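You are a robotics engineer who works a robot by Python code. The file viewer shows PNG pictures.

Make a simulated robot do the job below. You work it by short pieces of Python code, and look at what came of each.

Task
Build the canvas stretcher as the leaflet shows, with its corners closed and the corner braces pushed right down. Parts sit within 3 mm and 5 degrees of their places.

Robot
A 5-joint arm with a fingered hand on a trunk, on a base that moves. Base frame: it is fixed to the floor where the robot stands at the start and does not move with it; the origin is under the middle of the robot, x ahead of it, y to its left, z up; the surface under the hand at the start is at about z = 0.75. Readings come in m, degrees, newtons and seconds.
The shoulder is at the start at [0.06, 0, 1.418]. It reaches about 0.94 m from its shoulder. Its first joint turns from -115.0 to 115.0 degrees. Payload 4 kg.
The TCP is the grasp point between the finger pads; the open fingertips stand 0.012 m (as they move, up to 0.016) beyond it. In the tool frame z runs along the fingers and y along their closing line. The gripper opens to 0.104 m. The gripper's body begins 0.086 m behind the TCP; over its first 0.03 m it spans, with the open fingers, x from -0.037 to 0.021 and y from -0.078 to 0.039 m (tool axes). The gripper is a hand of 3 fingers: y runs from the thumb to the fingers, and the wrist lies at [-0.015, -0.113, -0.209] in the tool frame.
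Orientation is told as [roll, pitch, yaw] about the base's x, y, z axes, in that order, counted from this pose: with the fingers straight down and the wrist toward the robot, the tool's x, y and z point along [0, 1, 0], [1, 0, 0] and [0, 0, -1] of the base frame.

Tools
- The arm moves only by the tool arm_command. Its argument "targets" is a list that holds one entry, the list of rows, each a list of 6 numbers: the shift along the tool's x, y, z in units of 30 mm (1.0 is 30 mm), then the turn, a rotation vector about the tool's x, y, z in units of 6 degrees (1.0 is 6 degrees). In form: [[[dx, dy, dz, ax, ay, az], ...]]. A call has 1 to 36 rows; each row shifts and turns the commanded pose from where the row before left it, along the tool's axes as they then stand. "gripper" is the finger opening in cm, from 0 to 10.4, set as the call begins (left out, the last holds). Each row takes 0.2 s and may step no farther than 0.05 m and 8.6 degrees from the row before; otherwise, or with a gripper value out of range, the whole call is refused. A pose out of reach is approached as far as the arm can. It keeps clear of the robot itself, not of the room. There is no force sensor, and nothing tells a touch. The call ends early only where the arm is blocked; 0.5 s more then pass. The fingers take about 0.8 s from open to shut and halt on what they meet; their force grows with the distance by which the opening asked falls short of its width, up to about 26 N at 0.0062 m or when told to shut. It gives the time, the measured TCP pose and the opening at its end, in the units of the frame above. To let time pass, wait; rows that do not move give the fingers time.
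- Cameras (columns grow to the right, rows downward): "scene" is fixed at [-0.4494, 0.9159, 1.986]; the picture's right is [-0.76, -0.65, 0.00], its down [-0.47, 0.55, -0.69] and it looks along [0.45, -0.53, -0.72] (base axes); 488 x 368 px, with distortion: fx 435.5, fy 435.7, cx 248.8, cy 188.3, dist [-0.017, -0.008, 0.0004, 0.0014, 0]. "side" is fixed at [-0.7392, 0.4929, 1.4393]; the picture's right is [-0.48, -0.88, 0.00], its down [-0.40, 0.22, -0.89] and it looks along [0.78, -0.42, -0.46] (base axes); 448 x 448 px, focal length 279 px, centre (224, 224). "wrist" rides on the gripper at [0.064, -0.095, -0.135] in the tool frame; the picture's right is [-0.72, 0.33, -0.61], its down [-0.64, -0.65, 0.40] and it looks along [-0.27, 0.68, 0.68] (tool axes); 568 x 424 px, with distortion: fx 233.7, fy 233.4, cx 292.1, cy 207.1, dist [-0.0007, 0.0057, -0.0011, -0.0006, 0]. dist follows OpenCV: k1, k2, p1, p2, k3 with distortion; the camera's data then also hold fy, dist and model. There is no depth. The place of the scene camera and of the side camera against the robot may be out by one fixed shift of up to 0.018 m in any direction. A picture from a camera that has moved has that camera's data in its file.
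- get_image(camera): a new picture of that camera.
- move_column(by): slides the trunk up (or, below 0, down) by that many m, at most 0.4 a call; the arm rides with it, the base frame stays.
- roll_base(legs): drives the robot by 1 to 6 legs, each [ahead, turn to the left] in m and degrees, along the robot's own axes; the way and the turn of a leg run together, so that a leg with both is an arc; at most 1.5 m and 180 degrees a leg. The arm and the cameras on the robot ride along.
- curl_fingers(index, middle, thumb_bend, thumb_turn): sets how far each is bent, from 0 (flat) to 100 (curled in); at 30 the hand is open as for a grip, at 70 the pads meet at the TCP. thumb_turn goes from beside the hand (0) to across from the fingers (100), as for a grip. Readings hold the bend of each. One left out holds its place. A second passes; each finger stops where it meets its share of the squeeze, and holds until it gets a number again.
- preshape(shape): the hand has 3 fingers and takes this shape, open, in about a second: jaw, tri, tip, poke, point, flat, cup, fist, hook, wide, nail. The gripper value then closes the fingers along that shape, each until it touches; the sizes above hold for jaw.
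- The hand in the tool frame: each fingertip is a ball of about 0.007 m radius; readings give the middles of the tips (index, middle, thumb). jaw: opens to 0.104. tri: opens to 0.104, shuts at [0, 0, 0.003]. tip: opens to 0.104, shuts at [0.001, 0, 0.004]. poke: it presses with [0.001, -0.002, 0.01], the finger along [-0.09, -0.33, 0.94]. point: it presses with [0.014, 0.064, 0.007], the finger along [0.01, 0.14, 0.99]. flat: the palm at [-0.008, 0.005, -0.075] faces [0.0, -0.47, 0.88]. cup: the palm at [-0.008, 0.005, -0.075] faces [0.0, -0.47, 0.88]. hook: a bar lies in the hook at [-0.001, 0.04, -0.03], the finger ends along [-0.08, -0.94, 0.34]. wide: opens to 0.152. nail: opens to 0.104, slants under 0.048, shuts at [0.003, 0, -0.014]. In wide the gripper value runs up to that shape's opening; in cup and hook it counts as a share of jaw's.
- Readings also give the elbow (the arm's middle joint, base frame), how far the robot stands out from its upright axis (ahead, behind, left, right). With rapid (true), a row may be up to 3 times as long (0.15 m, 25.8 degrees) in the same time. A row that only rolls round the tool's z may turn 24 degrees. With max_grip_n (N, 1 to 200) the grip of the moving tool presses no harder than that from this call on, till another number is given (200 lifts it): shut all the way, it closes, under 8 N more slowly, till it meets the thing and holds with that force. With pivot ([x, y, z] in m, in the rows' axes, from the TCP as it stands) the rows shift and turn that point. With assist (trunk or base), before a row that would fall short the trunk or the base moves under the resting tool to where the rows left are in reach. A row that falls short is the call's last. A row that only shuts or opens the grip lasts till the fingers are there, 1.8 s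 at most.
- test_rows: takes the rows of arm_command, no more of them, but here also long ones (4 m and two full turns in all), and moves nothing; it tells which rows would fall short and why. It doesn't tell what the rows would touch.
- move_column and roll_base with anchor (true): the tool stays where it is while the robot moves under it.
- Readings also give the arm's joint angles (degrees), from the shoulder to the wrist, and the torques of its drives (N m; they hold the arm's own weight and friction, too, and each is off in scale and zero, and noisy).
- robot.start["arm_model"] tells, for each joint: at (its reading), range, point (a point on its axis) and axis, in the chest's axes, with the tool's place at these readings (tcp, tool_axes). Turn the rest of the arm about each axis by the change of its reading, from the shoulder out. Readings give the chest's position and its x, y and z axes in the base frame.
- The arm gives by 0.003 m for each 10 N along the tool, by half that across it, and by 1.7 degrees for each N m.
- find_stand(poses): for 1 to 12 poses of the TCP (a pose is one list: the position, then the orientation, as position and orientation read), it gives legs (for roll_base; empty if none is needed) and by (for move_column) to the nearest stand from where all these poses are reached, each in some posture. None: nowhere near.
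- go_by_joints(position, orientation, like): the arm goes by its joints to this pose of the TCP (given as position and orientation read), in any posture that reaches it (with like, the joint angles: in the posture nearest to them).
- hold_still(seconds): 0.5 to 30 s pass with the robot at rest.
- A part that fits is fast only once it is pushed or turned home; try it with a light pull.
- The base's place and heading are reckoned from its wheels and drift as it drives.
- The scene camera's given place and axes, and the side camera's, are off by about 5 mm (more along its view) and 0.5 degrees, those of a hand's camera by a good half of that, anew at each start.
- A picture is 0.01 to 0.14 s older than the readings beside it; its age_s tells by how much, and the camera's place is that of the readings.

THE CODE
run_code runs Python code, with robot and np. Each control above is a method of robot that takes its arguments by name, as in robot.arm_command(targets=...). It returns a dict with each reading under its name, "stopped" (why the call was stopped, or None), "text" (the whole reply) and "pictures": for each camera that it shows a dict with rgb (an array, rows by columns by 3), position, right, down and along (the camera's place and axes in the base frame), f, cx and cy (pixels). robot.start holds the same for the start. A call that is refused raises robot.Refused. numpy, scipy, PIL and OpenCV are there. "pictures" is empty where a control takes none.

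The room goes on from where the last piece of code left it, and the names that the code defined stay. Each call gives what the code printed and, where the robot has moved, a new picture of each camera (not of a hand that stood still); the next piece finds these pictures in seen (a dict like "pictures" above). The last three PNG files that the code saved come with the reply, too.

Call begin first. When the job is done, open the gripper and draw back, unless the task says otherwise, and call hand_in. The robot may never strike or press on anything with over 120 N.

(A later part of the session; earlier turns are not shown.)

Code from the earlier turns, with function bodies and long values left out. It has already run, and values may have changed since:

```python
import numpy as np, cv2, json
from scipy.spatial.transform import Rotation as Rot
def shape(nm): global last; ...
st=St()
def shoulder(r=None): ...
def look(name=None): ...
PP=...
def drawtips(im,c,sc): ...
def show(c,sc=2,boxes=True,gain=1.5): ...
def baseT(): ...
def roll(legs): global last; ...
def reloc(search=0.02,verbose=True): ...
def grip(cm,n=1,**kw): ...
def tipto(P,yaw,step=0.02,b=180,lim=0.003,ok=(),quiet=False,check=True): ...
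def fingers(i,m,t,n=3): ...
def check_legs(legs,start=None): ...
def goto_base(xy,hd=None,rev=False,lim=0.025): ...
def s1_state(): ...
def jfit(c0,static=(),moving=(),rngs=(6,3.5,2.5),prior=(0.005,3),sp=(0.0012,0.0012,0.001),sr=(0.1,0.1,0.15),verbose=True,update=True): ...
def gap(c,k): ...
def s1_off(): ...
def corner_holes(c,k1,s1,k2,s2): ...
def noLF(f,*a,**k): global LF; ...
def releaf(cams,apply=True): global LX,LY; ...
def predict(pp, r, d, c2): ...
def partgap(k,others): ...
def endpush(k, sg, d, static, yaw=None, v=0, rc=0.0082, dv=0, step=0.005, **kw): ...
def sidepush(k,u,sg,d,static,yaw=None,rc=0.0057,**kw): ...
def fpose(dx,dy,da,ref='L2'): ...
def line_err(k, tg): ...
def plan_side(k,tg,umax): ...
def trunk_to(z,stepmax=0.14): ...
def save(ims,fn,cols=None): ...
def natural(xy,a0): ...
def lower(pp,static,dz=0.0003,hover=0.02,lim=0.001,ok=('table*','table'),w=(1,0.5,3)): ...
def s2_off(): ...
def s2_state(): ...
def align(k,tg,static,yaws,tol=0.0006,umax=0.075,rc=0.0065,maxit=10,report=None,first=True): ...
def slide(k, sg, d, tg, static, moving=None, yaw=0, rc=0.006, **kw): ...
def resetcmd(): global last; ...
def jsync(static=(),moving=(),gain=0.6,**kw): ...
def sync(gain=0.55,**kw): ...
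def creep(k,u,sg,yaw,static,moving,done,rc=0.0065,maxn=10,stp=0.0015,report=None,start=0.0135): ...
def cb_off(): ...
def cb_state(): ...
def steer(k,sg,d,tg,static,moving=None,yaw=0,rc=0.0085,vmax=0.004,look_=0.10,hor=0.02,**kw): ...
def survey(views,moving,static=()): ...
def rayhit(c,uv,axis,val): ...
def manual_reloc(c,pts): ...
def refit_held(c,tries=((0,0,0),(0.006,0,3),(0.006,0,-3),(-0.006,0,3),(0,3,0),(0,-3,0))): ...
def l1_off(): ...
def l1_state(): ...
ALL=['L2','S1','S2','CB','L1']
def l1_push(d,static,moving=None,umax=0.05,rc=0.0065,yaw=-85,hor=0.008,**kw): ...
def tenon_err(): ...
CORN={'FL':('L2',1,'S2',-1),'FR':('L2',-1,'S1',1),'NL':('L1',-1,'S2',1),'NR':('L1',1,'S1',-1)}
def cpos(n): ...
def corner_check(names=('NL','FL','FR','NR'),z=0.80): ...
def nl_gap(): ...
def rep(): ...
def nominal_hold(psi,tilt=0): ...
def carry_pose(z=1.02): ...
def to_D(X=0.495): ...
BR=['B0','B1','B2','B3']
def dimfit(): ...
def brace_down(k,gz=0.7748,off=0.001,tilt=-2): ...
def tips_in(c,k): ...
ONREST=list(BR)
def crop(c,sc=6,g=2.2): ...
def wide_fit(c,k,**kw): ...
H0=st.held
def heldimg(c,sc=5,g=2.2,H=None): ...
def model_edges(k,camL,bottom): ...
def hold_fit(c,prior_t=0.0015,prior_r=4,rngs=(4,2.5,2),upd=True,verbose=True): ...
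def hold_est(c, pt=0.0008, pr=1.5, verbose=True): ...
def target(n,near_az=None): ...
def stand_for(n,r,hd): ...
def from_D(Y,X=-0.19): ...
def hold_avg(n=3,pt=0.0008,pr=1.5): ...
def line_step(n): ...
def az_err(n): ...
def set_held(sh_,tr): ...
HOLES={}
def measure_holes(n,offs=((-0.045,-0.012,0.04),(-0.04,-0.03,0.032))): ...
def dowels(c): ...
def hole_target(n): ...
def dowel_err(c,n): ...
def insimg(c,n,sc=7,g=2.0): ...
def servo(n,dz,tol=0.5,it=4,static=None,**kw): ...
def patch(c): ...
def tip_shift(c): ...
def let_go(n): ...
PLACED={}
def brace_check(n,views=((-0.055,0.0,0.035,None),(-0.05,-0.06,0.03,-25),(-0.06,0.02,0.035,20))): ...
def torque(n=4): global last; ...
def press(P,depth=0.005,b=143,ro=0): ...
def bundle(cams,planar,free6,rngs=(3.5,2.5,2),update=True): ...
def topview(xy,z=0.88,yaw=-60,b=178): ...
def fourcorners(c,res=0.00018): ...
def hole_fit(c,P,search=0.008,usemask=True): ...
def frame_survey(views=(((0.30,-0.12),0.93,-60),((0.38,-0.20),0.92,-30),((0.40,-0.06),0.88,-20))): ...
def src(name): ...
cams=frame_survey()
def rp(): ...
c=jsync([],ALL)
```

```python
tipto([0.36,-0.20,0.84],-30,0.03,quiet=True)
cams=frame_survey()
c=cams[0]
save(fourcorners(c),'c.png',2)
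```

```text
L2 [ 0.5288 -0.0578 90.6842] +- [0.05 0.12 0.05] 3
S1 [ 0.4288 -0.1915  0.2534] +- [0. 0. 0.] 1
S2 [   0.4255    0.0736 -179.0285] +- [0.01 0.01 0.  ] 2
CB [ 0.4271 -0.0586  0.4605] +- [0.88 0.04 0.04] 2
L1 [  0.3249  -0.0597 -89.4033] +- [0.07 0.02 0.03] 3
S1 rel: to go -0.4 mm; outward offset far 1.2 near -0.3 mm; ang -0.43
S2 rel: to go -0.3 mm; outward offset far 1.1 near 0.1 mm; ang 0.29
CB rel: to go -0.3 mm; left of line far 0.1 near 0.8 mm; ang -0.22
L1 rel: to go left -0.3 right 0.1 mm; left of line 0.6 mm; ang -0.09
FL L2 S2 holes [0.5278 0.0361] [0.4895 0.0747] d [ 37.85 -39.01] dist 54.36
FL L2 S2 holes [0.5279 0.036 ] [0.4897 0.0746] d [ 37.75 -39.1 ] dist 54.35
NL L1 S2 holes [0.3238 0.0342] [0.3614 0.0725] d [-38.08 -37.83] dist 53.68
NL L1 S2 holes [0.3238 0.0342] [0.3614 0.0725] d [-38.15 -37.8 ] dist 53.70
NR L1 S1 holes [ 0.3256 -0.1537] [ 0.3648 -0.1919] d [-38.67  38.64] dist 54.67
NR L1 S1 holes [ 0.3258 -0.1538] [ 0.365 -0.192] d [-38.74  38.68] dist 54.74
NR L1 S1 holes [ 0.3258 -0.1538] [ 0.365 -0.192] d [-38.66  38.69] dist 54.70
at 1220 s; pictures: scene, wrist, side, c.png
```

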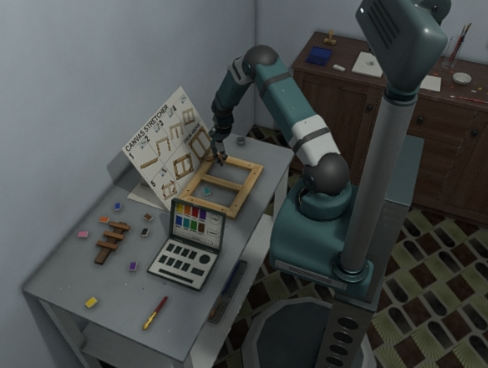

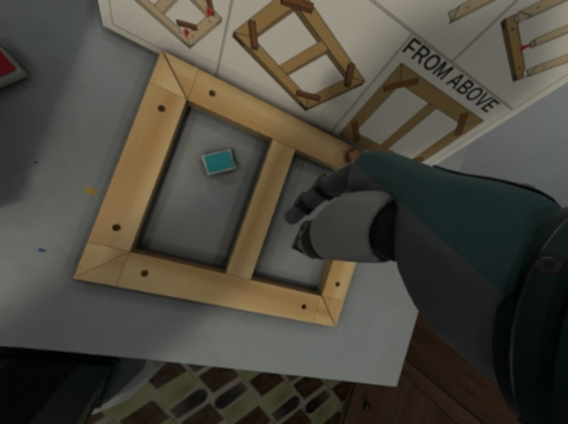

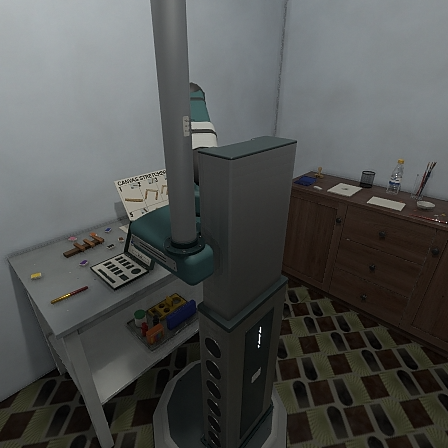

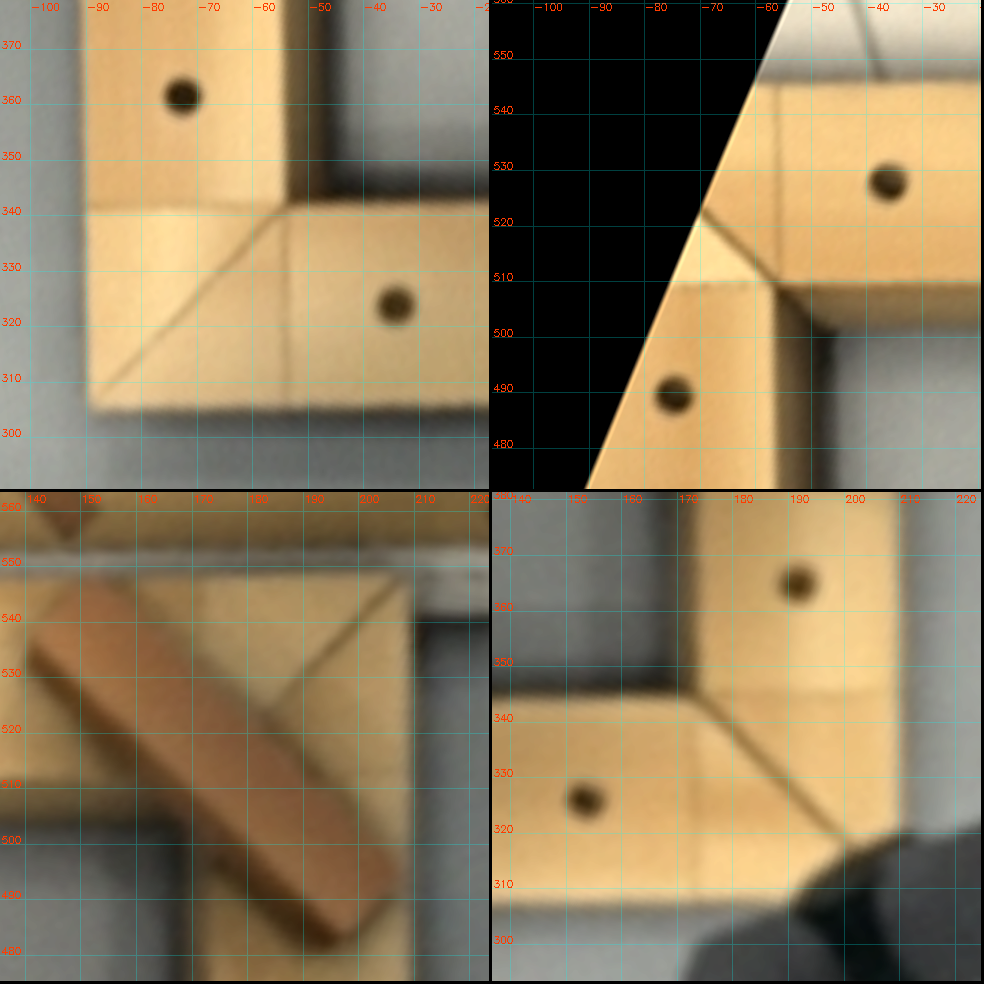

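```python
def rp2():
    c=jfit(look(),['L1','CB'],['S1'],verbose=False,update=False); corner_holes(c,*CORN['NR'])
c=creep('S1',0.012,-1,-20,['L1','CB'],['S1'],lambda:False,rc=0.0066,maxn=3,stp=0.0009,report=rp2)
tipto([0.40,-0.20,0.84],-30,0.03,quiet=True)
cams=frame_survey()
c=cams[0]
save(fourcorners(c),'c.png',2)
```

```text
cam [-0.9  0.5 -0.3] lm 3 | L1 n96 h1 m0.10; CB n94 h0 m0.06; S1 n91 h1 m0.10 (0.4291 -0.1915 0.34);
tip at [ 0.4405 -0.2216  0.7604] [ 11.2 -30.1   9.7]
   tip [ 0.4409 -0.2171  0.7619] in part [ 11.2 -25.6  11.2] bend [46.0, 15.0, 100.0, 96.0]
L1 S1 holes [ 0.3259 -0.1537] [ 0.365  -0.1919] d [-38.66  38.61] dist 54.63
   tip [ 0.4415 -0.2158  0.7601] in part [ 12.3 -24.4   9.4] bend [46.0, 15.0, 100.0, 96.0]
L1 S1 holes [ 0.3258 -0.1537] [ 0.365  -0.1919] d [-38.65  38.61] dist 54.63
   tip [ 0.4413 -0.2165  0.7602] in part [ 12.1 -25.    9.5] bend [46.0, 15.0, 100.0, 96.0]
L1 S1 holes [ 0.3259 -0.1537] [ 0.3649 -0.192 ] d [-38.62  38.68] dist 54.66
L2 [ 0.5288 -0.0579 90.703 ] +- [0.04 0.13 0.02] 3
S1 [ 0.4288 -0.1916  0.2695] +- [0. 0. 0.] 1
S2 [   0.4255    0.0735 -179.0159] +- [0.03 0.06 0.  ] 2
CB [ 0.4259 -0.0588  0.5027] +- [0.15 0.15 0.01] 3
L1 [  0.3249  -0.0599 -89.3562] +- [0.02 0.14 0.03] 3
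S1 rel: to go -0.4 mm; outward offset far 1.2 near -0.4 mm; ang -0.43
S2 rel: to go -0.4 mm; outward offset far 1.2 near 0.2 mm; ang 0.28
CB rel: to go 0.9 mm; left of line far 0.0 near 0.7 mm; ang -0.20
L1 rel: to go left -0.3 right 0.0 mm; left of line 0.5 mm; ang -0.06
FL L2 S2 holes [0.5279 0.0361] [0.4895 0.0747] d [ 37.89 -39.1 ] dist 54.45
FL L2 S2 holes [0.5279 0.036 ] [0.4897 0.0746] d [ 37.77 -39.07] dist 54.34
NL L1 S2 holes [0.3239 0.0341] [0.3614 0.0725] d [-38.02 -37.89] dist 53.68
NL L1 S2 holes [0.3237 0.034 ] [0.3614 0.0724] d [-38.09 -37.88] dist 53.72
NR L1 S1 holes [ 0.3257 -0.1538] [ 0.3648 -0.1919] d [-38.59  38.59] dist 54.57
NR L1 S1 holes [ 0.3258 -0.1541] [ 0.3651 -0.1923] d [-38.82  38.64] dist 54.77
NR L1 S1 holes [ 0.3259 -0.154 ] [ 0.3651 -0.1921] d [-38.71  38.58] dist 54.66
at 1234 s; pictures: scene, wrist, side, c.png
```

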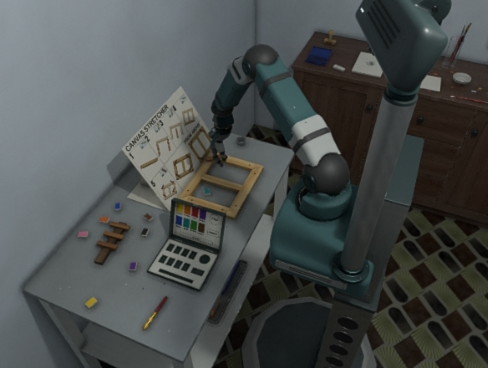

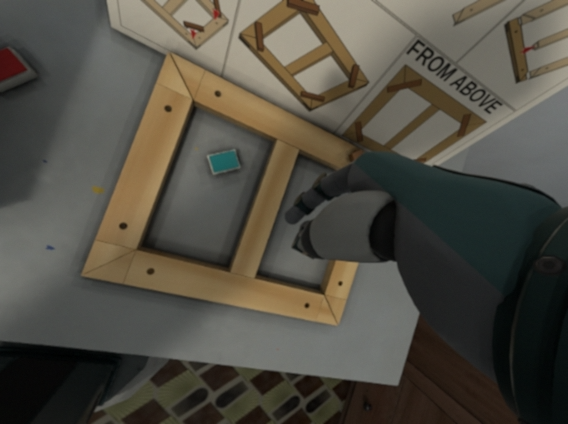

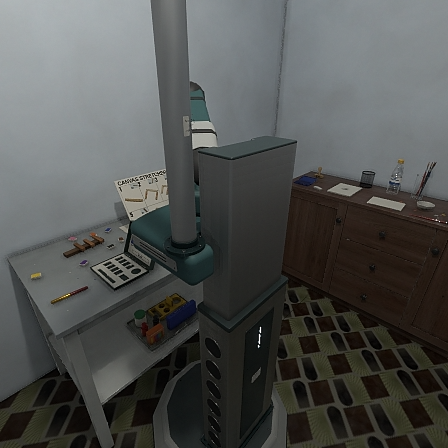

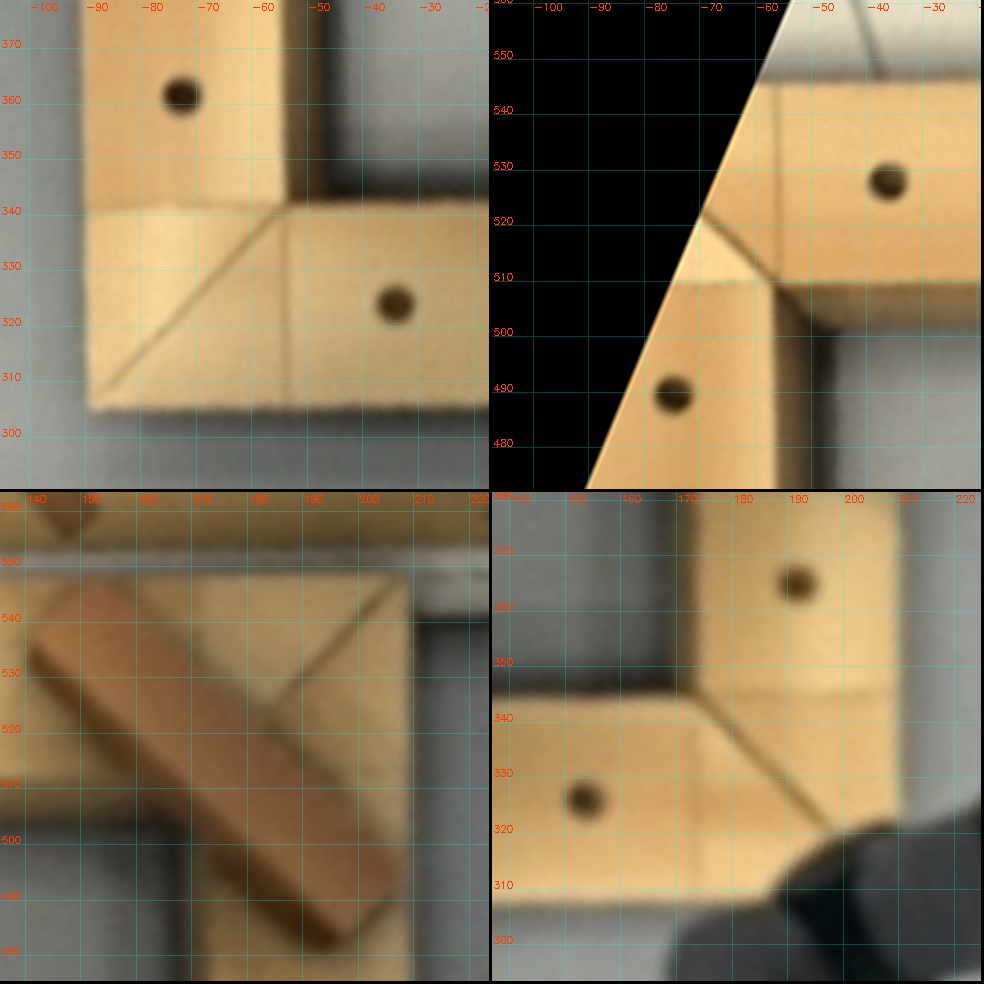

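```python
S0=list(PP['S1']); L0=list(PP['L1'])
def done2():
    c=jfit(look(),['CB'],['S1','L1'],verbose=False,update=False); r=corner_holes(c,*CORN['NR'])
    v=c['fit']['S1']['v']; w=c['fit']['L1']['v']; print('   S1 moved',np.round((v[:2]-S0[:2])*1000,2),round(v[2]-S0[2],2),'L1',np.round((w[:2]-L0[:2])*1000,2))
    return v[1]-S0[1]>0.0011
c=creep('S1',0.008,-1,-20,['L1','CB'],['S1'],done2,rc=0.0066,maxn=7,stp=0.0011)
tipto([0.40,-0.20,0.84],-30,0.03,quiet=True)
cams=frame_survey()
c=cams[0]
save(fourcorners(c),'c.png',2)
```

```text
cam [-0.7 -0.4 -0.6] lm 3 | L1 n96 h1 m0.10; CB n94 h0 m0.08; S1 n90 h1 m0.08 (0.4292 -0.1917 0.40);
tip at [ 0.4366 -0.2236  0.7605] [  7.2 -32.    9.8]
   tip [ 0.4361 -0.2185  0.7603] in part [  6.8 -26.9   9.6] bend [46.0, 15.0, 100.0, 96.0]
L1 S1 holes [ 0.3257 -0.1542] [ 0.3649 -0.1924] d [-38.73  38.68] dist 54.73
   S1 moved [ 0.2 -0.3] 0.18 L1 [-0.33 -0.22]
   tip [ 0.4367 -0.2173  0.7603] in part [  7.3 -25.6   9.6] bend [46.0, 15.0, 100.0, 96.0]
L1 S1 holes [ 0.3258 -0.1542] [ 0.3649 -0.1923] d [-38.72  38.63] dist 54.70
   S1 moved [ 0.76 -0.16] 0.14 L1 [-0.27 -0.18]
   tip [ 0.4363 -0.2164  0.7602] in part [  7.1 -24.7   9.5] bend [46.0, 15.0, 100.0, 96.0]
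L1 S1 holes [ 0.3258 -0.1541] [ 0.3648 -0.1923] d [-38.62  38.61] dist 54.61
   S1 moved [ 0.16 -0.24] 0.17 L1 [-0.28 -0.18]
   tip [ 0.4359 -0.2156  0.76  ] in part [  6.9 -24.4   9.3] bend [46.0, 15.0, 100.0, 96.0]
L1 S1 holes [ 0.3258 -0.1541] [ 0.3649 -0.1917] d [-38.58  38.12] dist 54.24
   S1 moved [0.07 0.26] 0.09 L1 [-0.21 -0.13]
   tip [ 0.4356 -0.2148  0.7599] in part [  6.7 -24.3   9.2] bend [46.0, 15.0, 100.0, 96.0]
L1 S1 holes [ 0.3258 -0.1541] [ 0.3647 -0.1913] d [-38.41  37.62] dist 53.76
   S1 moved [-0.15  0.83] 0.2 L1 [-0.26 -0.2 ]
   tip [ 0.4362 -0.2137  0.7597] in part [  7.3 -23.4   9. ] bend [46.0, 15.0, 100.0, 96.0]
L1 S1 holes [ 0.3258 -0.154 ] [ 0.3647 -0.1911] d [-38.38  37.56] dist 53.70
   S1 moved [-0.18  1.11] 0.3 L1 [-0.23 -0.08]
L2 [ 0.5288 -0.0572 90.6791] +- [0.03 0.35 0.05] 3
S1 [ 0.4287 -0.1902  0.5305] +- [0.05 0.02 0.07] 2
S2 [   0.4256    0.0736 -178.9974] +- [0.01 0.01 0.02] 2
CB [ 0.426  -0.0587  0.509 ] +- [0.13 0.18 0.02] 3
L1 [  0.3249  -0.0598 -89.3289] +- [0.05 0.13 0.03] 3
S1 rel: to go -0.3 mm; outward offset far 0.1 near -0.4 mm; ang -0.15
S2 rel: to go -0.3 mm; outward offset far 0.5 near -0.6 mm; ang 0.32
CB rel: to go 0.9 mm; left of line far -0.6 near -0.0 mm; ang -0.17
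L1 rel: to go left -0.1 right -0.0 mm; left of line -0.2 mm; ang -0.01
FL L2 S2 holes [0.5279 0.0364] [0.4896 0.0747] d [ 37.89 -38.74] dist 54.19
FL L2 S2 holes [0.5281 0.0364] [0.4897 0.0747] d [ 37.96 -38.67] dist 54.19
NL L1 S2 holes [0.3238 0.0341] [0.3613 0.0725] d [-37.99 -37.89] dist 53.66
NL L1 S2 holes [0.3237 0.0342] [0.3615 0.0725] d [-38.21 -37.8 ] dist 53.75
NR L1 S1 holes [ 0.3259 -0.1537] [ 0.3647 -0.1908] d [-38.3   37.57] dist 53.65
NR L1 S1 holes [ 0.3261 -0.154 ] [ 0.3648 -0.1911] d [-38.27  37.53] dist 53.60
NR L1 S1 holes [ 0.3259 -0.1538] [ 0.3647 -0.1909] d [-38.37  37.61] dist 53.73
at 1249 s; pictures: scene, wrist, side, c.png
```

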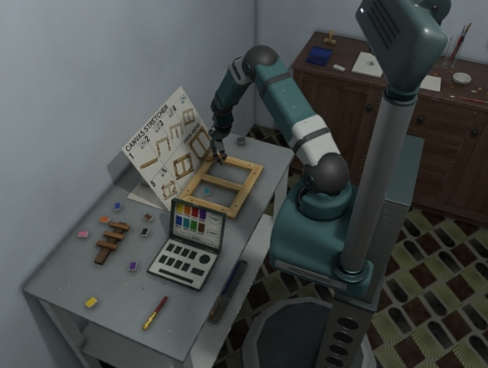

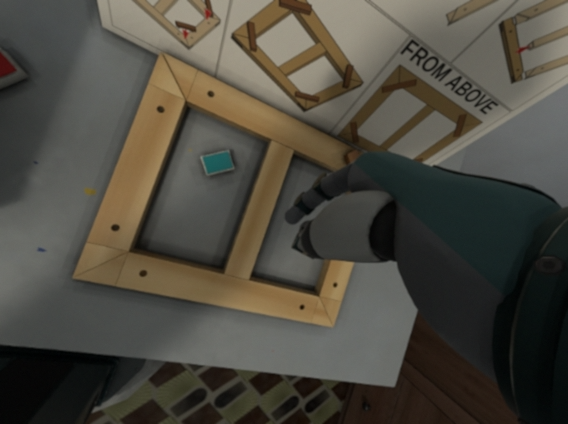

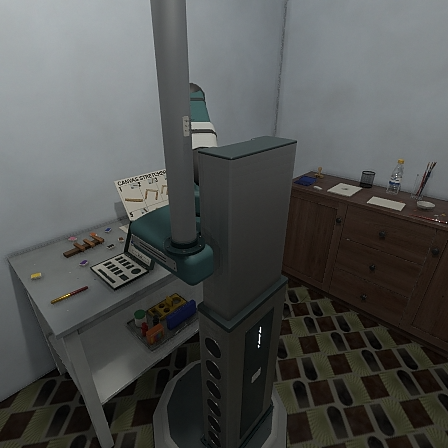

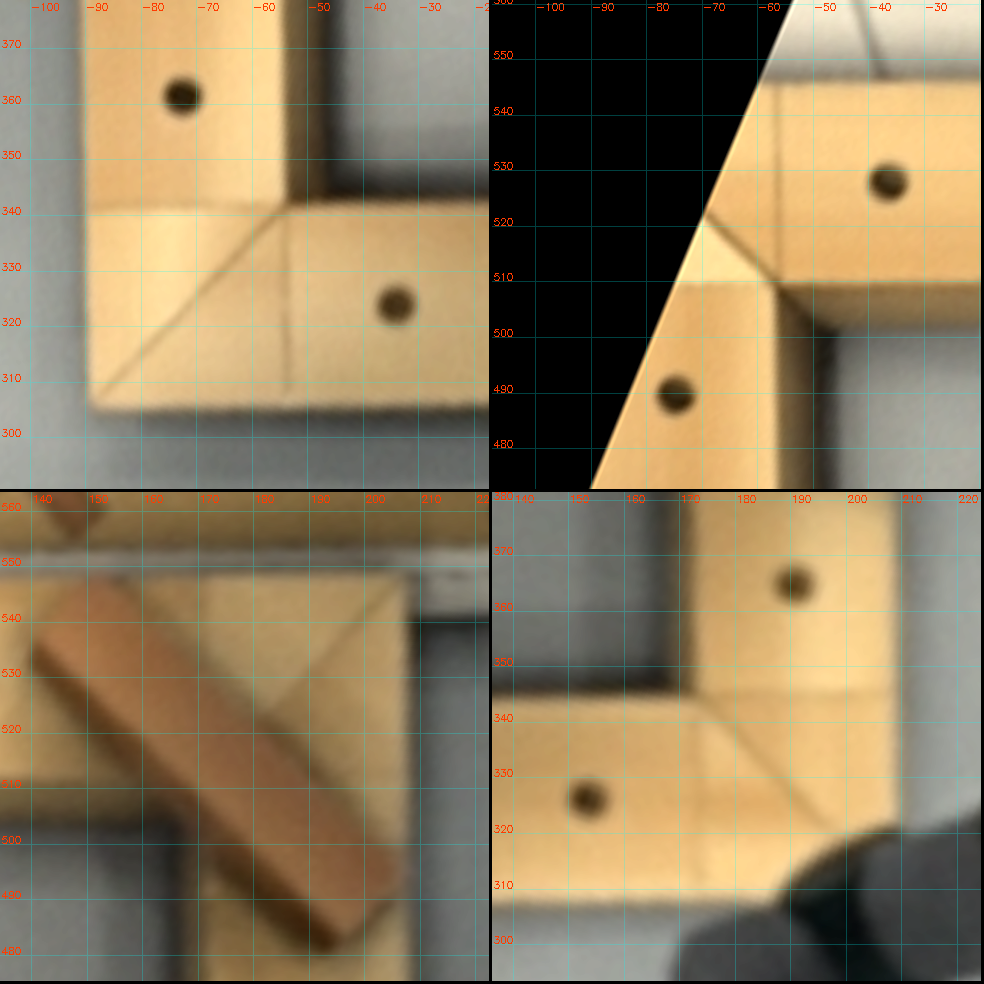

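```python
S0=list(PP['S2']); L0=list(PP['L2'])
def done3():
    c=jfit(look(),['CB','L1'],['S2','L2'],verbose=False,update=False)
    r=corner_holes(c,*CORN['FL'])
    v=c['fit']['S2']['v']; w=c['fit']['L2']['v']; print('   S2 moved',np.round((v[:2]-S0[:2])*1000,2),round(v[2]-S0[2],2),'L2',np.round((w[:2]-L0[:2])*1000,2),c['fit']['S2']['n'],c['n'])
    far=(v[1]-S0[1])+0.06*np.radians(v[2]-S0[2])
    if r is not None: return np.linalg.norm(r[0]-r[1])<0.05385
    return far<-0.0006
try:
    c=creep('S2',-0.035,-1,-70,['L1','L2'],['S2'],done3,rc=0.0108,maxn=5,stp=0.0008,start=0.016)
except ValueError as e: print(e)
save([show(look(),2)],'v.png')
```

```text
cam [-1.   0.8  0.6] lm 3 | L1 n24 h0 m0.23; L2 n131 h1 m0.14; S2 n44 h1 m0.11 (0.4249 0.0734 -179.15);
tip at [0.46   0.1074 0.7601] [-35.6 -33.4   9.4]
   tip [0.4608 0.104  0.762 ] in part [-35.9 -30.2  11.3] bend [46.0, 15.0, 100.0, 96.0]
L2 S2 holes [0.5283 0.0359] [0.4901 0.0742] d [ 37.79 -38.73] dist 54.12
   S2 moved [ 0.07 -0.15] -0.11 L2 [ 0.36 -0.81] 43 4
   tip [0.4605 0.103  0.7606] in part [-35.2 -29.5   9.9] bend [46.0, 15.0, 100.0, 96.0]
L2 S2 holes [0.5282 0.0358] [0.49   0.0737] d [ 37.81 -38.38] dist 53.87
   S2 moved [ 0.29 -0.51] -0.3 L2 [ 0.33 -0.86] 44 4
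   tip [0.4594 0.103  0.7604] in part [-34.5 -30.    9.7] bend [46.0, 15.0, 100.0, 96.0]
L2 S2 holes [0.5283 0.0358] [0.4899 0.073 ] d [ 37.94 -37.69] dist 53.47
   S2 moved [ 0.35 -1.05] -0.47 L2 [ 0.39 -0.92] 44 4
at 1258 s; pictures: scene, wrist, side, v.png
```

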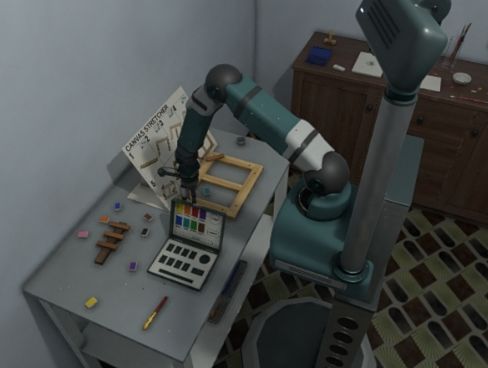

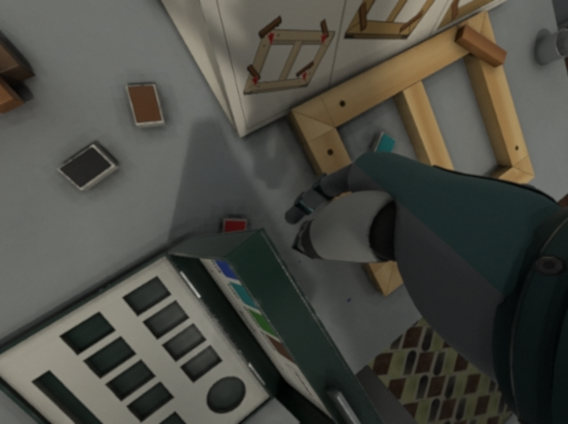

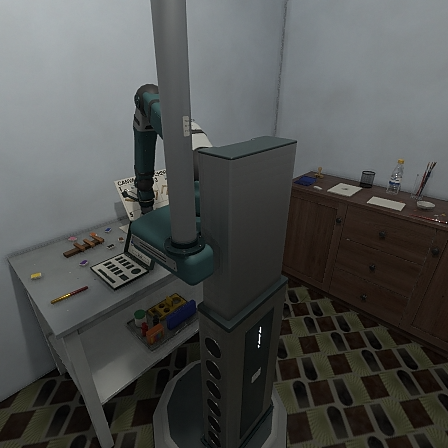

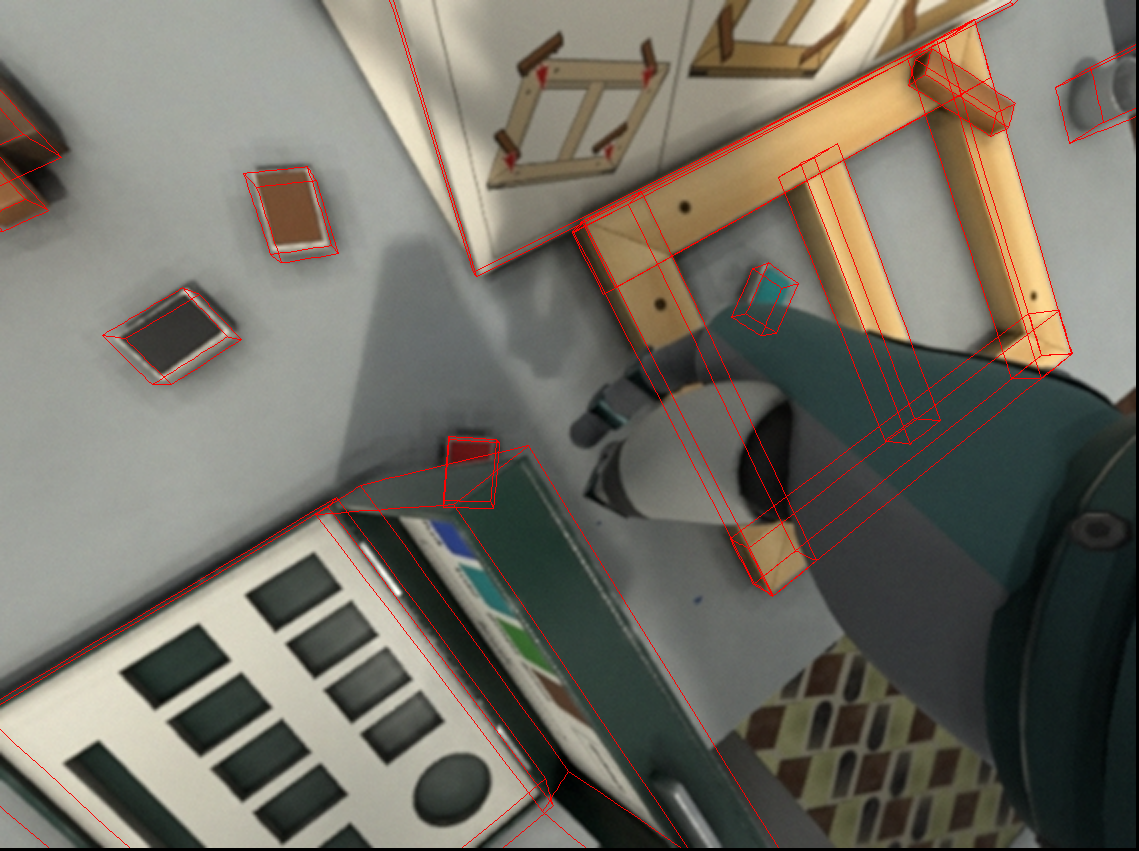

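```python
tipto([0.44,0.06,0.85],-70,0.03,quiet=True)
cams=frame_survey()
c=cams[-1]
save(fourcorners(c)[:2]+fourcorners(cams[0])[2:],'c.png',2)
out,cs=bundle(cams,ALL,['B0'],update=False)
print(out['B0'])
```

```text
L2 [ 0.5289 -0.0575 90.6282] +- [0.05 0.12 0.04] 3
S1 [ 0.4286 -0.1902  0.4954] +- [0. 0. 0.] 1
S2 [   0.4255    0.0728 -179.3705] +- [0.05 0.05 0.03] 2
CB [ 0.4259 -0.0587  0.5013] +- [0.09 0.08 0.02] 3
L1 [  0.3249  -0.0597 -89.3749] +- [0.05 0.07 0.02] 3
S1 rel: to go -0.3 mm; outward offset far -0.2 near -0.7 mm; ang -0.13
S2 rel: to go -0.1 mm; outward offset far -0.5 near -0.5 mm; ang 0.00
CB rel: to go 1.0 mm; left of line far -0.3 near 0.2 mm; ang -0.13
L1 rel: to go left 0.0 right 0.0 mm; left of line 0.0 mm; ang -0.00
FL L2 S2 holes [0.5281 0.0363] [0.4896 0.0735] d [ 38.04 -37.56] dist 53.46
NL L1 S2 holes [0.3238 0.0341] [0.3613 0.0722] d [-37.89 -37.69] dist 53.44
NL L1 S2 holes [0.3237 0.0341] [0.3612 0.0721] d [-37.93 -37.58] dist 53.39
NR L1 S1 holes [ 0.3257 -0.1537] [ 0.3646 -0.1908] d [-38.41  37.55] dist 53.72
NR L1 S1 holes [ 0.3257 -0.1537] [ 0.3647 -0.1909] d [-38.51  37.62] dist 53.84
NR L1 S1 holes [ 0.3259 -0.1539] [ 0.3647 -0.191 ] d [-38.41  37.59] dist 53.74
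B0 [ 0.5114 -0.1715  0.7825] ang 46.30 gaps mm [10.65, 9.18] roll -37.8
(array([ 0.5114, -0.1715,  0.7825]), array([[ 0.6907, -0.5595, -0.4582],
       [ 0.7226,  0.5578,  0.4082],
       [ 0.0272, -0.613 ,  0.7896]]))
at 1265 s; pictures: scene, wrist, side, c.png
```

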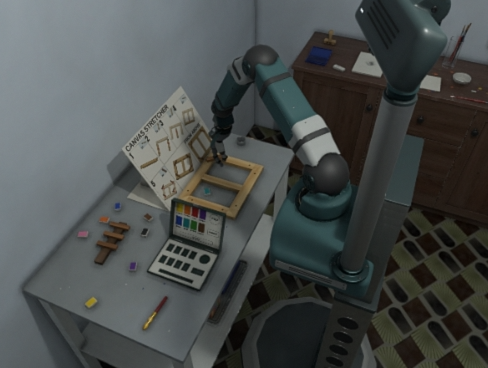

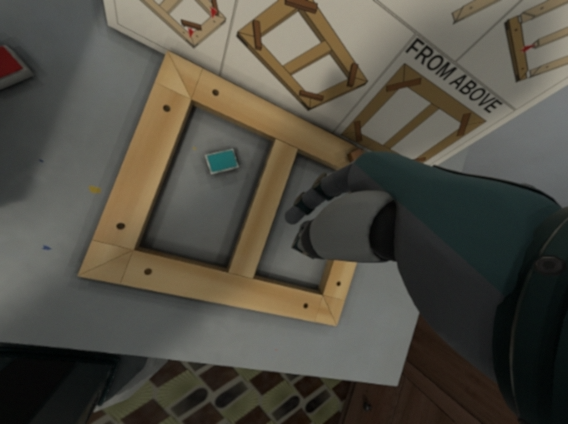

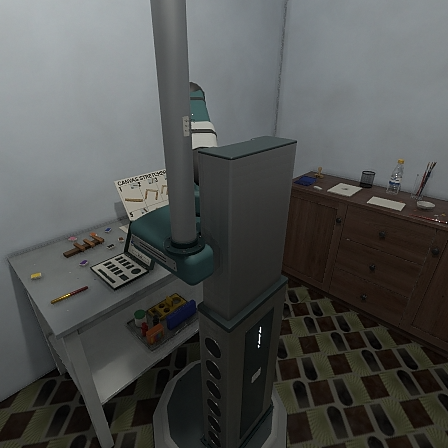

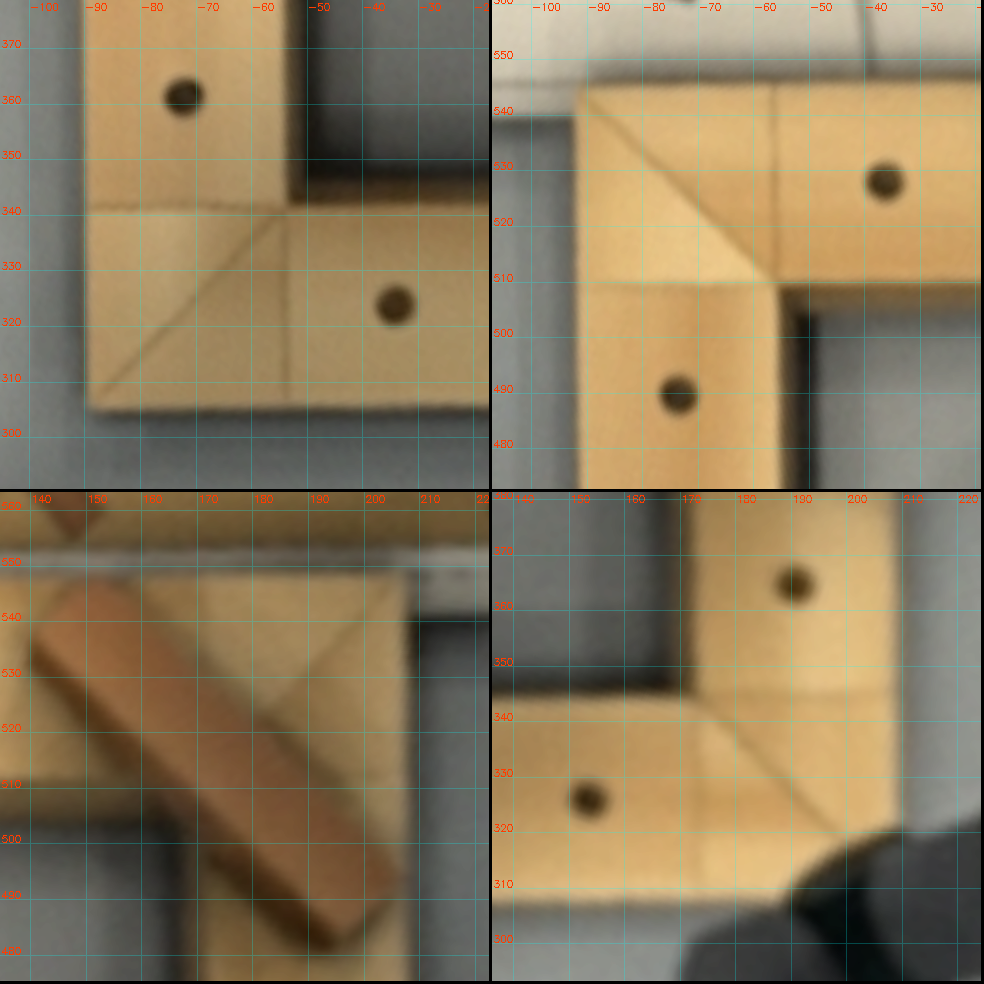

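```python
for n in ['target','solve_grasp','tips_in','trunk_to','goto_base','roll','grip','shape','heldimg']: src(n)
shape('jaw'); st.tips=None; grip(2.4)
carry_pose()
b,h=baseT(); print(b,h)
goto_base((-0.19,b[1]),None,True); resetcmd(); print(baseT())
c=to_D()
save([show(c,2)],'v.png')
```

```text
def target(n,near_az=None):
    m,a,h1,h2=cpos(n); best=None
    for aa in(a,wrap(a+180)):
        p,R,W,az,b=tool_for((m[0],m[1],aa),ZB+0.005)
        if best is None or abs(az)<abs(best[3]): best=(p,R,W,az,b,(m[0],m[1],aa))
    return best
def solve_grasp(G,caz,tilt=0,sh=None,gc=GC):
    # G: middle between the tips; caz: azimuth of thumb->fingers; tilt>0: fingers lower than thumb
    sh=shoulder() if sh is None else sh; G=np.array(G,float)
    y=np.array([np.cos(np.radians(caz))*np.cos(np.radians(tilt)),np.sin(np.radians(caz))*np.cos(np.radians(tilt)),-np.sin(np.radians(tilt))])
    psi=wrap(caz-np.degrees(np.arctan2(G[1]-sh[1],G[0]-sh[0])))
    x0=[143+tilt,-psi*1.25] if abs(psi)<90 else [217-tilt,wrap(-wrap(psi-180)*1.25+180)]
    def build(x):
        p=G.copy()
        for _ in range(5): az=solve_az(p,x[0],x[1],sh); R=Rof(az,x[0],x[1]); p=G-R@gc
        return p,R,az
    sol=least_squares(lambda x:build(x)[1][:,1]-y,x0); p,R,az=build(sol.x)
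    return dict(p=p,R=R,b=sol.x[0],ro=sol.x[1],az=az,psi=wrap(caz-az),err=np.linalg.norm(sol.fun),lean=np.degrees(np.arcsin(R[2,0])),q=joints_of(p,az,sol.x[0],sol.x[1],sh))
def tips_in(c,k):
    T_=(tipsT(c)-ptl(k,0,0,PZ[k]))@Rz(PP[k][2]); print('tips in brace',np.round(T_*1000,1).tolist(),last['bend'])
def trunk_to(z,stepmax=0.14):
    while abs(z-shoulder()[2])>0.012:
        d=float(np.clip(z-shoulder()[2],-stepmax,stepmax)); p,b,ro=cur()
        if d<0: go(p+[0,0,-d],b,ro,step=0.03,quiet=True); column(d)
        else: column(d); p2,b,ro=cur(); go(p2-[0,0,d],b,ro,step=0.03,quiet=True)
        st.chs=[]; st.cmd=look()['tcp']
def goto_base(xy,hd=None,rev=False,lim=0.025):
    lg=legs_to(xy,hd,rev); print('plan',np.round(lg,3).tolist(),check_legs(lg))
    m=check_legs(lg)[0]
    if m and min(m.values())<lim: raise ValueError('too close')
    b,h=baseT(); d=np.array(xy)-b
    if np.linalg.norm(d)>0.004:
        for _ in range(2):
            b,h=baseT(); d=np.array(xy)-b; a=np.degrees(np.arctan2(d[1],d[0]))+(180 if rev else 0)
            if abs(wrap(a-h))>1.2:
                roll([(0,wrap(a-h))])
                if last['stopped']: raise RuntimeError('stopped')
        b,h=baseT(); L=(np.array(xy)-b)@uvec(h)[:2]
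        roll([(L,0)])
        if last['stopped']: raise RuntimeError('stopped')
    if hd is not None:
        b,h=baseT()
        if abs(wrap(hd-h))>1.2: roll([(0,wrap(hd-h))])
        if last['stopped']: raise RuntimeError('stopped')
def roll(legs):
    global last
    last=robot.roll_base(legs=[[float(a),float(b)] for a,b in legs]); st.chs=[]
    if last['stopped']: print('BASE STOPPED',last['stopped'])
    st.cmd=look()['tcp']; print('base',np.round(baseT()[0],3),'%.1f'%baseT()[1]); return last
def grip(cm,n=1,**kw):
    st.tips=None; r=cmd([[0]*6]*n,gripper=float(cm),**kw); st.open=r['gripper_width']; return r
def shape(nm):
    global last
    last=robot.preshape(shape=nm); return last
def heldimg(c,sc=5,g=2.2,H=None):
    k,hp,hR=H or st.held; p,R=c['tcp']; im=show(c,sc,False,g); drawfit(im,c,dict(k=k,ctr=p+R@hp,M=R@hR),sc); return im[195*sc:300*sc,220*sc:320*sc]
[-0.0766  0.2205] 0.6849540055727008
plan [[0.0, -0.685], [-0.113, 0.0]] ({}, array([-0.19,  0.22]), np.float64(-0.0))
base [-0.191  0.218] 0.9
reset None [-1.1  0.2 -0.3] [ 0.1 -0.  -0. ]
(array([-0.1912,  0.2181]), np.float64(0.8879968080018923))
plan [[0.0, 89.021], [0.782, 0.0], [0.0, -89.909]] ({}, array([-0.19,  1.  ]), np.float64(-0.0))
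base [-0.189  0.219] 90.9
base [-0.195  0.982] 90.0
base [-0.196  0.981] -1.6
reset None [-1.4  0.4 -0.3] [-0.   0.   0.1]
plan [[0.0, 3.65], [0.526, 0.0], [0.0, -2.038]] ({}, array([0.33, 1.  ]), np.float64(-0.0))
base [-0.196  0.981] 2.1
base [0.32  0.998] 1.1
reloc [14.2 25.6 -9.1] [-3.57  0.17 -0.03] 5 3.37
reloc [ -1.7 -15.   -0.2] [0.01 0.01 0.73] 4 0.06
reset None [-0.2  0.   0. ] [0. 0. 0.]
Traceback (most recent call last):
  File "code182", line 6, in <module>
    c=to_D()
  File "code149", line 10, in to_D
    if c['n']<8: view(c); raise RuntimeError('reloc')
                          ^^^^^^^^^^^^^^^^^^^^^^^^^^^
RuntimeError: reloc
at 1303 s; pictures: scene, wrist, side, a.png
```

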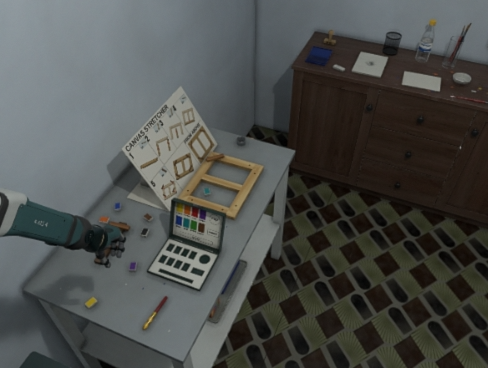

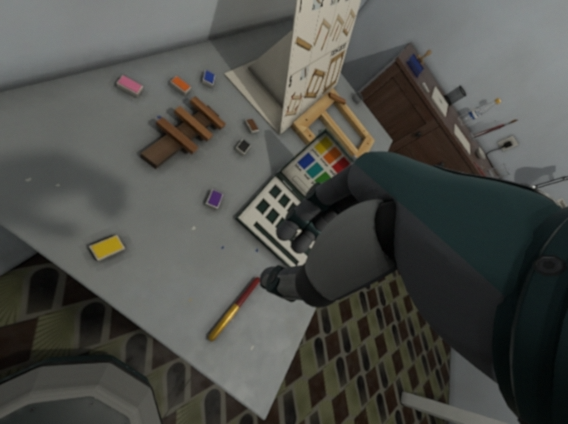

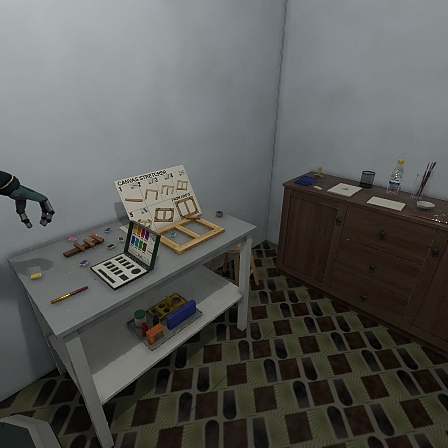

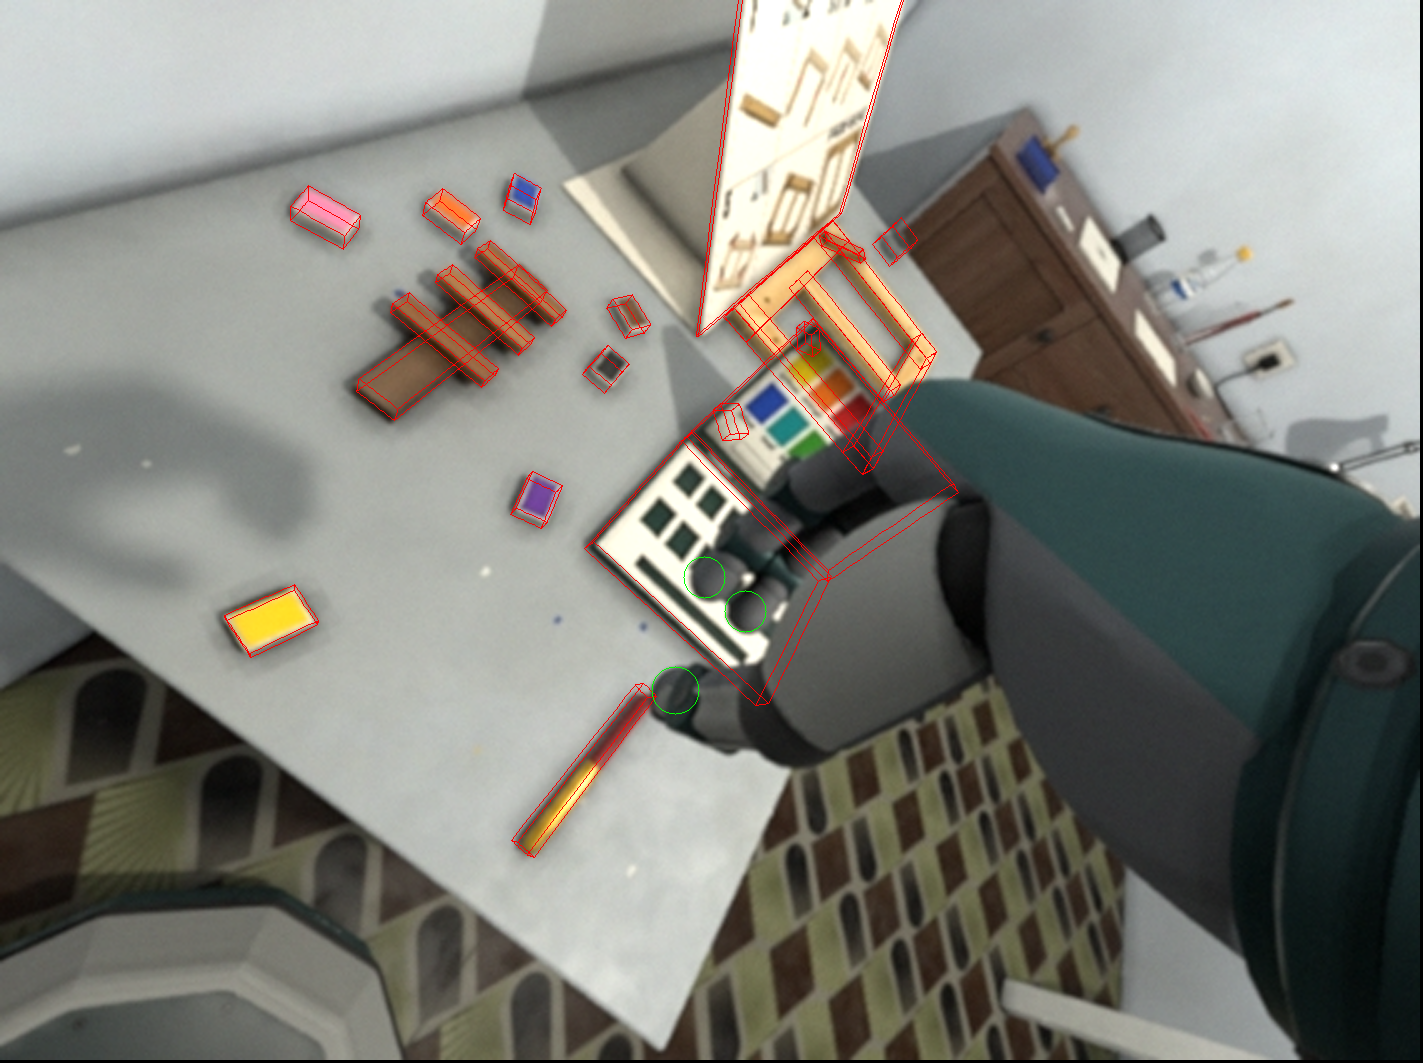

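```python
c=reloc(0.012); print(c['n']); resetcmd()
def to_D2(X=0.495):
    b,h=baseT(); print(b,h)
    if abs(h)>3: roll([(0,-h)])
    lg=[(X-baseT()[0][0],0)]; print(check_legs(lg)); roll(lg); c=reloc(0.012); resetcmd(); print(baseT()); return c
if c['n']>=8:
    c=to_D2()
    save([show(c,2)],'v.png')
```

```text
reloc [ 1.4 -0.8  1.2] [ 0.   -0.   -0.02] 22 0.16
reloc [-0.2 -0.   1.1] [-0.   -0.03  0.02] 22 0.15
22
reset None [0. 0. 0.] [0. 0. 0.]
[0.3264 1.0058] 1.7895781978801093
({'base-wall': 0.046}, array([0.495, 1.011]), np.float64(1.8))
base [0.494 1.01 ] 2.0
reloc [ 0.3 -0.4 -0.4] [-0.01 -0.04  0.11] 8 0.05
reloc [ 0.1  0.  -0.3] [-0.01 -0.04 -0.03] 8 0.07
reset None [-0.1  0.   0. ] [0. 0. 0.]
(array([0.4935, 1.0094]), np.float64(2.0880568953097907))
at 1306 s; pictures: scene, wrist, side, v.png
```

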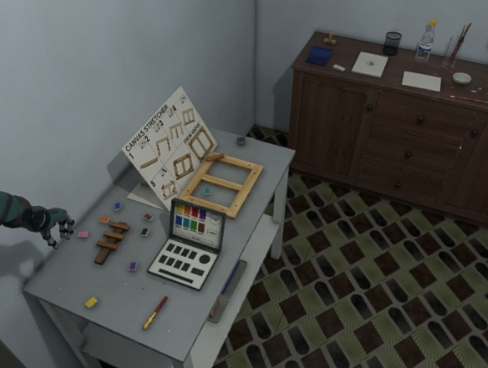

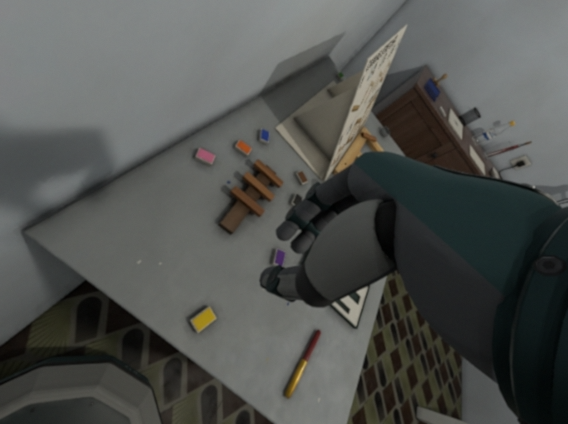

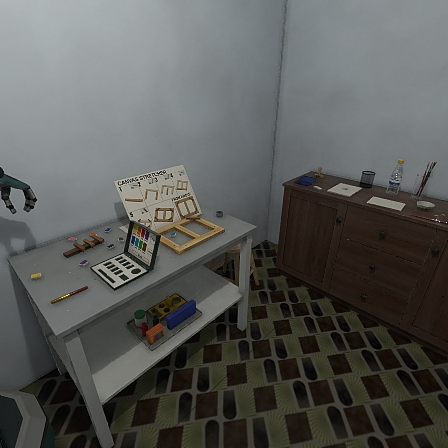

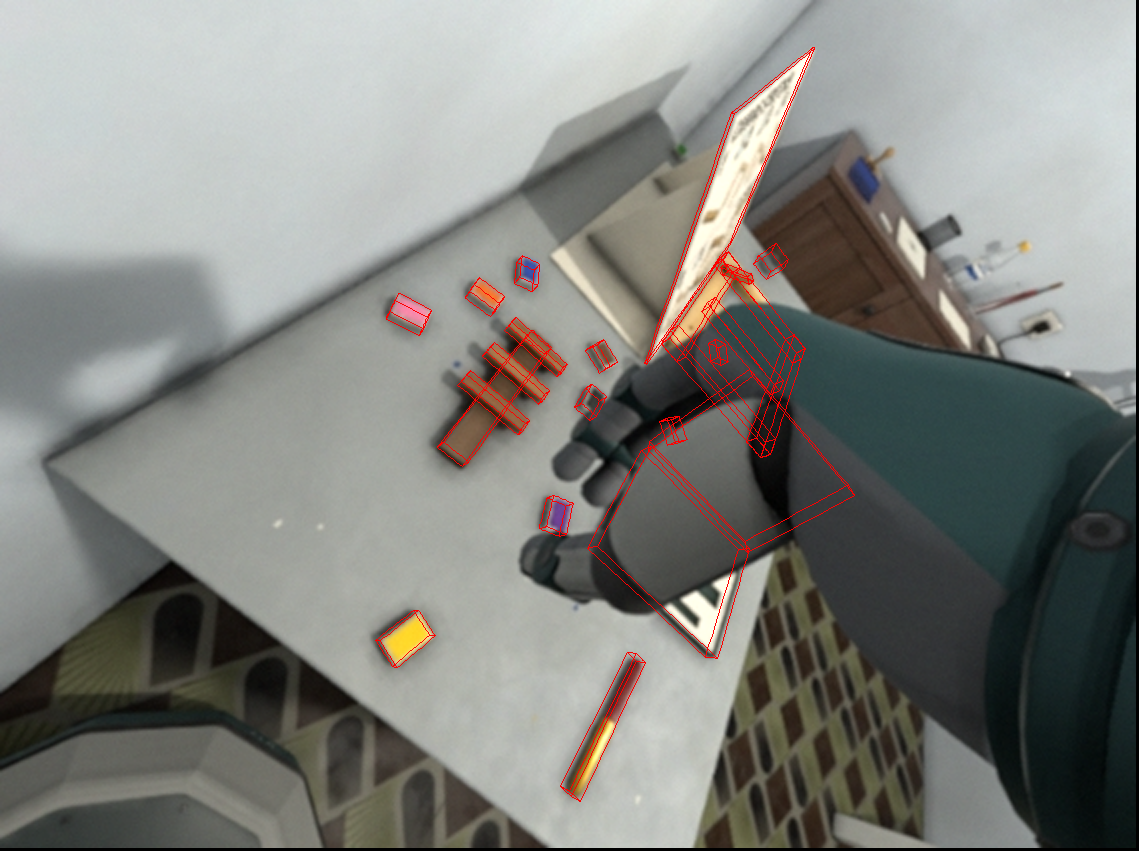

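```python
print(H0[0],np.round(H0[1]*1000,2),np.round(Rot.from_matrix(H0[2]).as_euler('xyz',degrees=True),1)); H0_B0=H0
print(shoulder())
c,g=brace_down('B1',gz=0.7746,tilt=0.5)
im=show(c,5,False,2.2); drawtips(im,c,5) if 'drawtips' in globals() and False else None
save([im[180*5:310*5,200*5:340*5]],'h.png')
```

```text
B0 [-0.82 -0.74  6.06] [179.7  -0.9   6.3]
[0.5535 1.0115 1.2299]
psi -1.5 lean 1.1 [ 84.1364  73.699    0.      79.9586   0.     -10.1652   1.8199]
cam [-1.2 -0.5 -0.8] lm 4 | B2 n44 h0 m0.10; B3 n52 h0 m0.23; B1 n57 h0 m0.10 (0.6552 0.3808 6.02);
cam [-0.8 -0.2 -0. ] lm 5 | B2 n36 h0 m0.22; B3 n51 h0 m0.19; B1 n58 h0 m0.17;
cam [0.8 0.3 1.2] lm 5 | B2 n36 h0 m0.28; B3 n52 h0 m0.10; B1 n44 h0 m0.24;
[-0.4  0.3  0.9]
cam [-1.6  0.4  0.4] lm 5 | B2 n33 h0 m0.31; B3 n51 h0 m0.08; B1 n42 h0 m0.26;
[-0.1  0.5 -0.9]
at [0.6571 0.3809 0.7782] b 143.5 ro 2.3 err mm [ 1.6  0.6 -0.2] deg [0.1 0.1 0.3] w 0.0235 {'rest': (-0.0007, 'mtip'), 'B2': (0.0022, 'mdip'), 'B1': (0.0033, 'mtip')}
cam [-1.2  0.5  0.5] lm 5 | B2 n33 h0 m0.34; B3 n51 h0 m0.07; B1 n40 h0 m0.22;
[0.2 0.6 0.6]
tips in brace [[9.3, -18.2, 1.6], [-8.9, -18.0, 1.6], [2.6, 20.4, 3.0]] [61.0, 61.0, 61.0, 100.0]
at 1312 s; pictures: scene, wrist, side, h.png
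```

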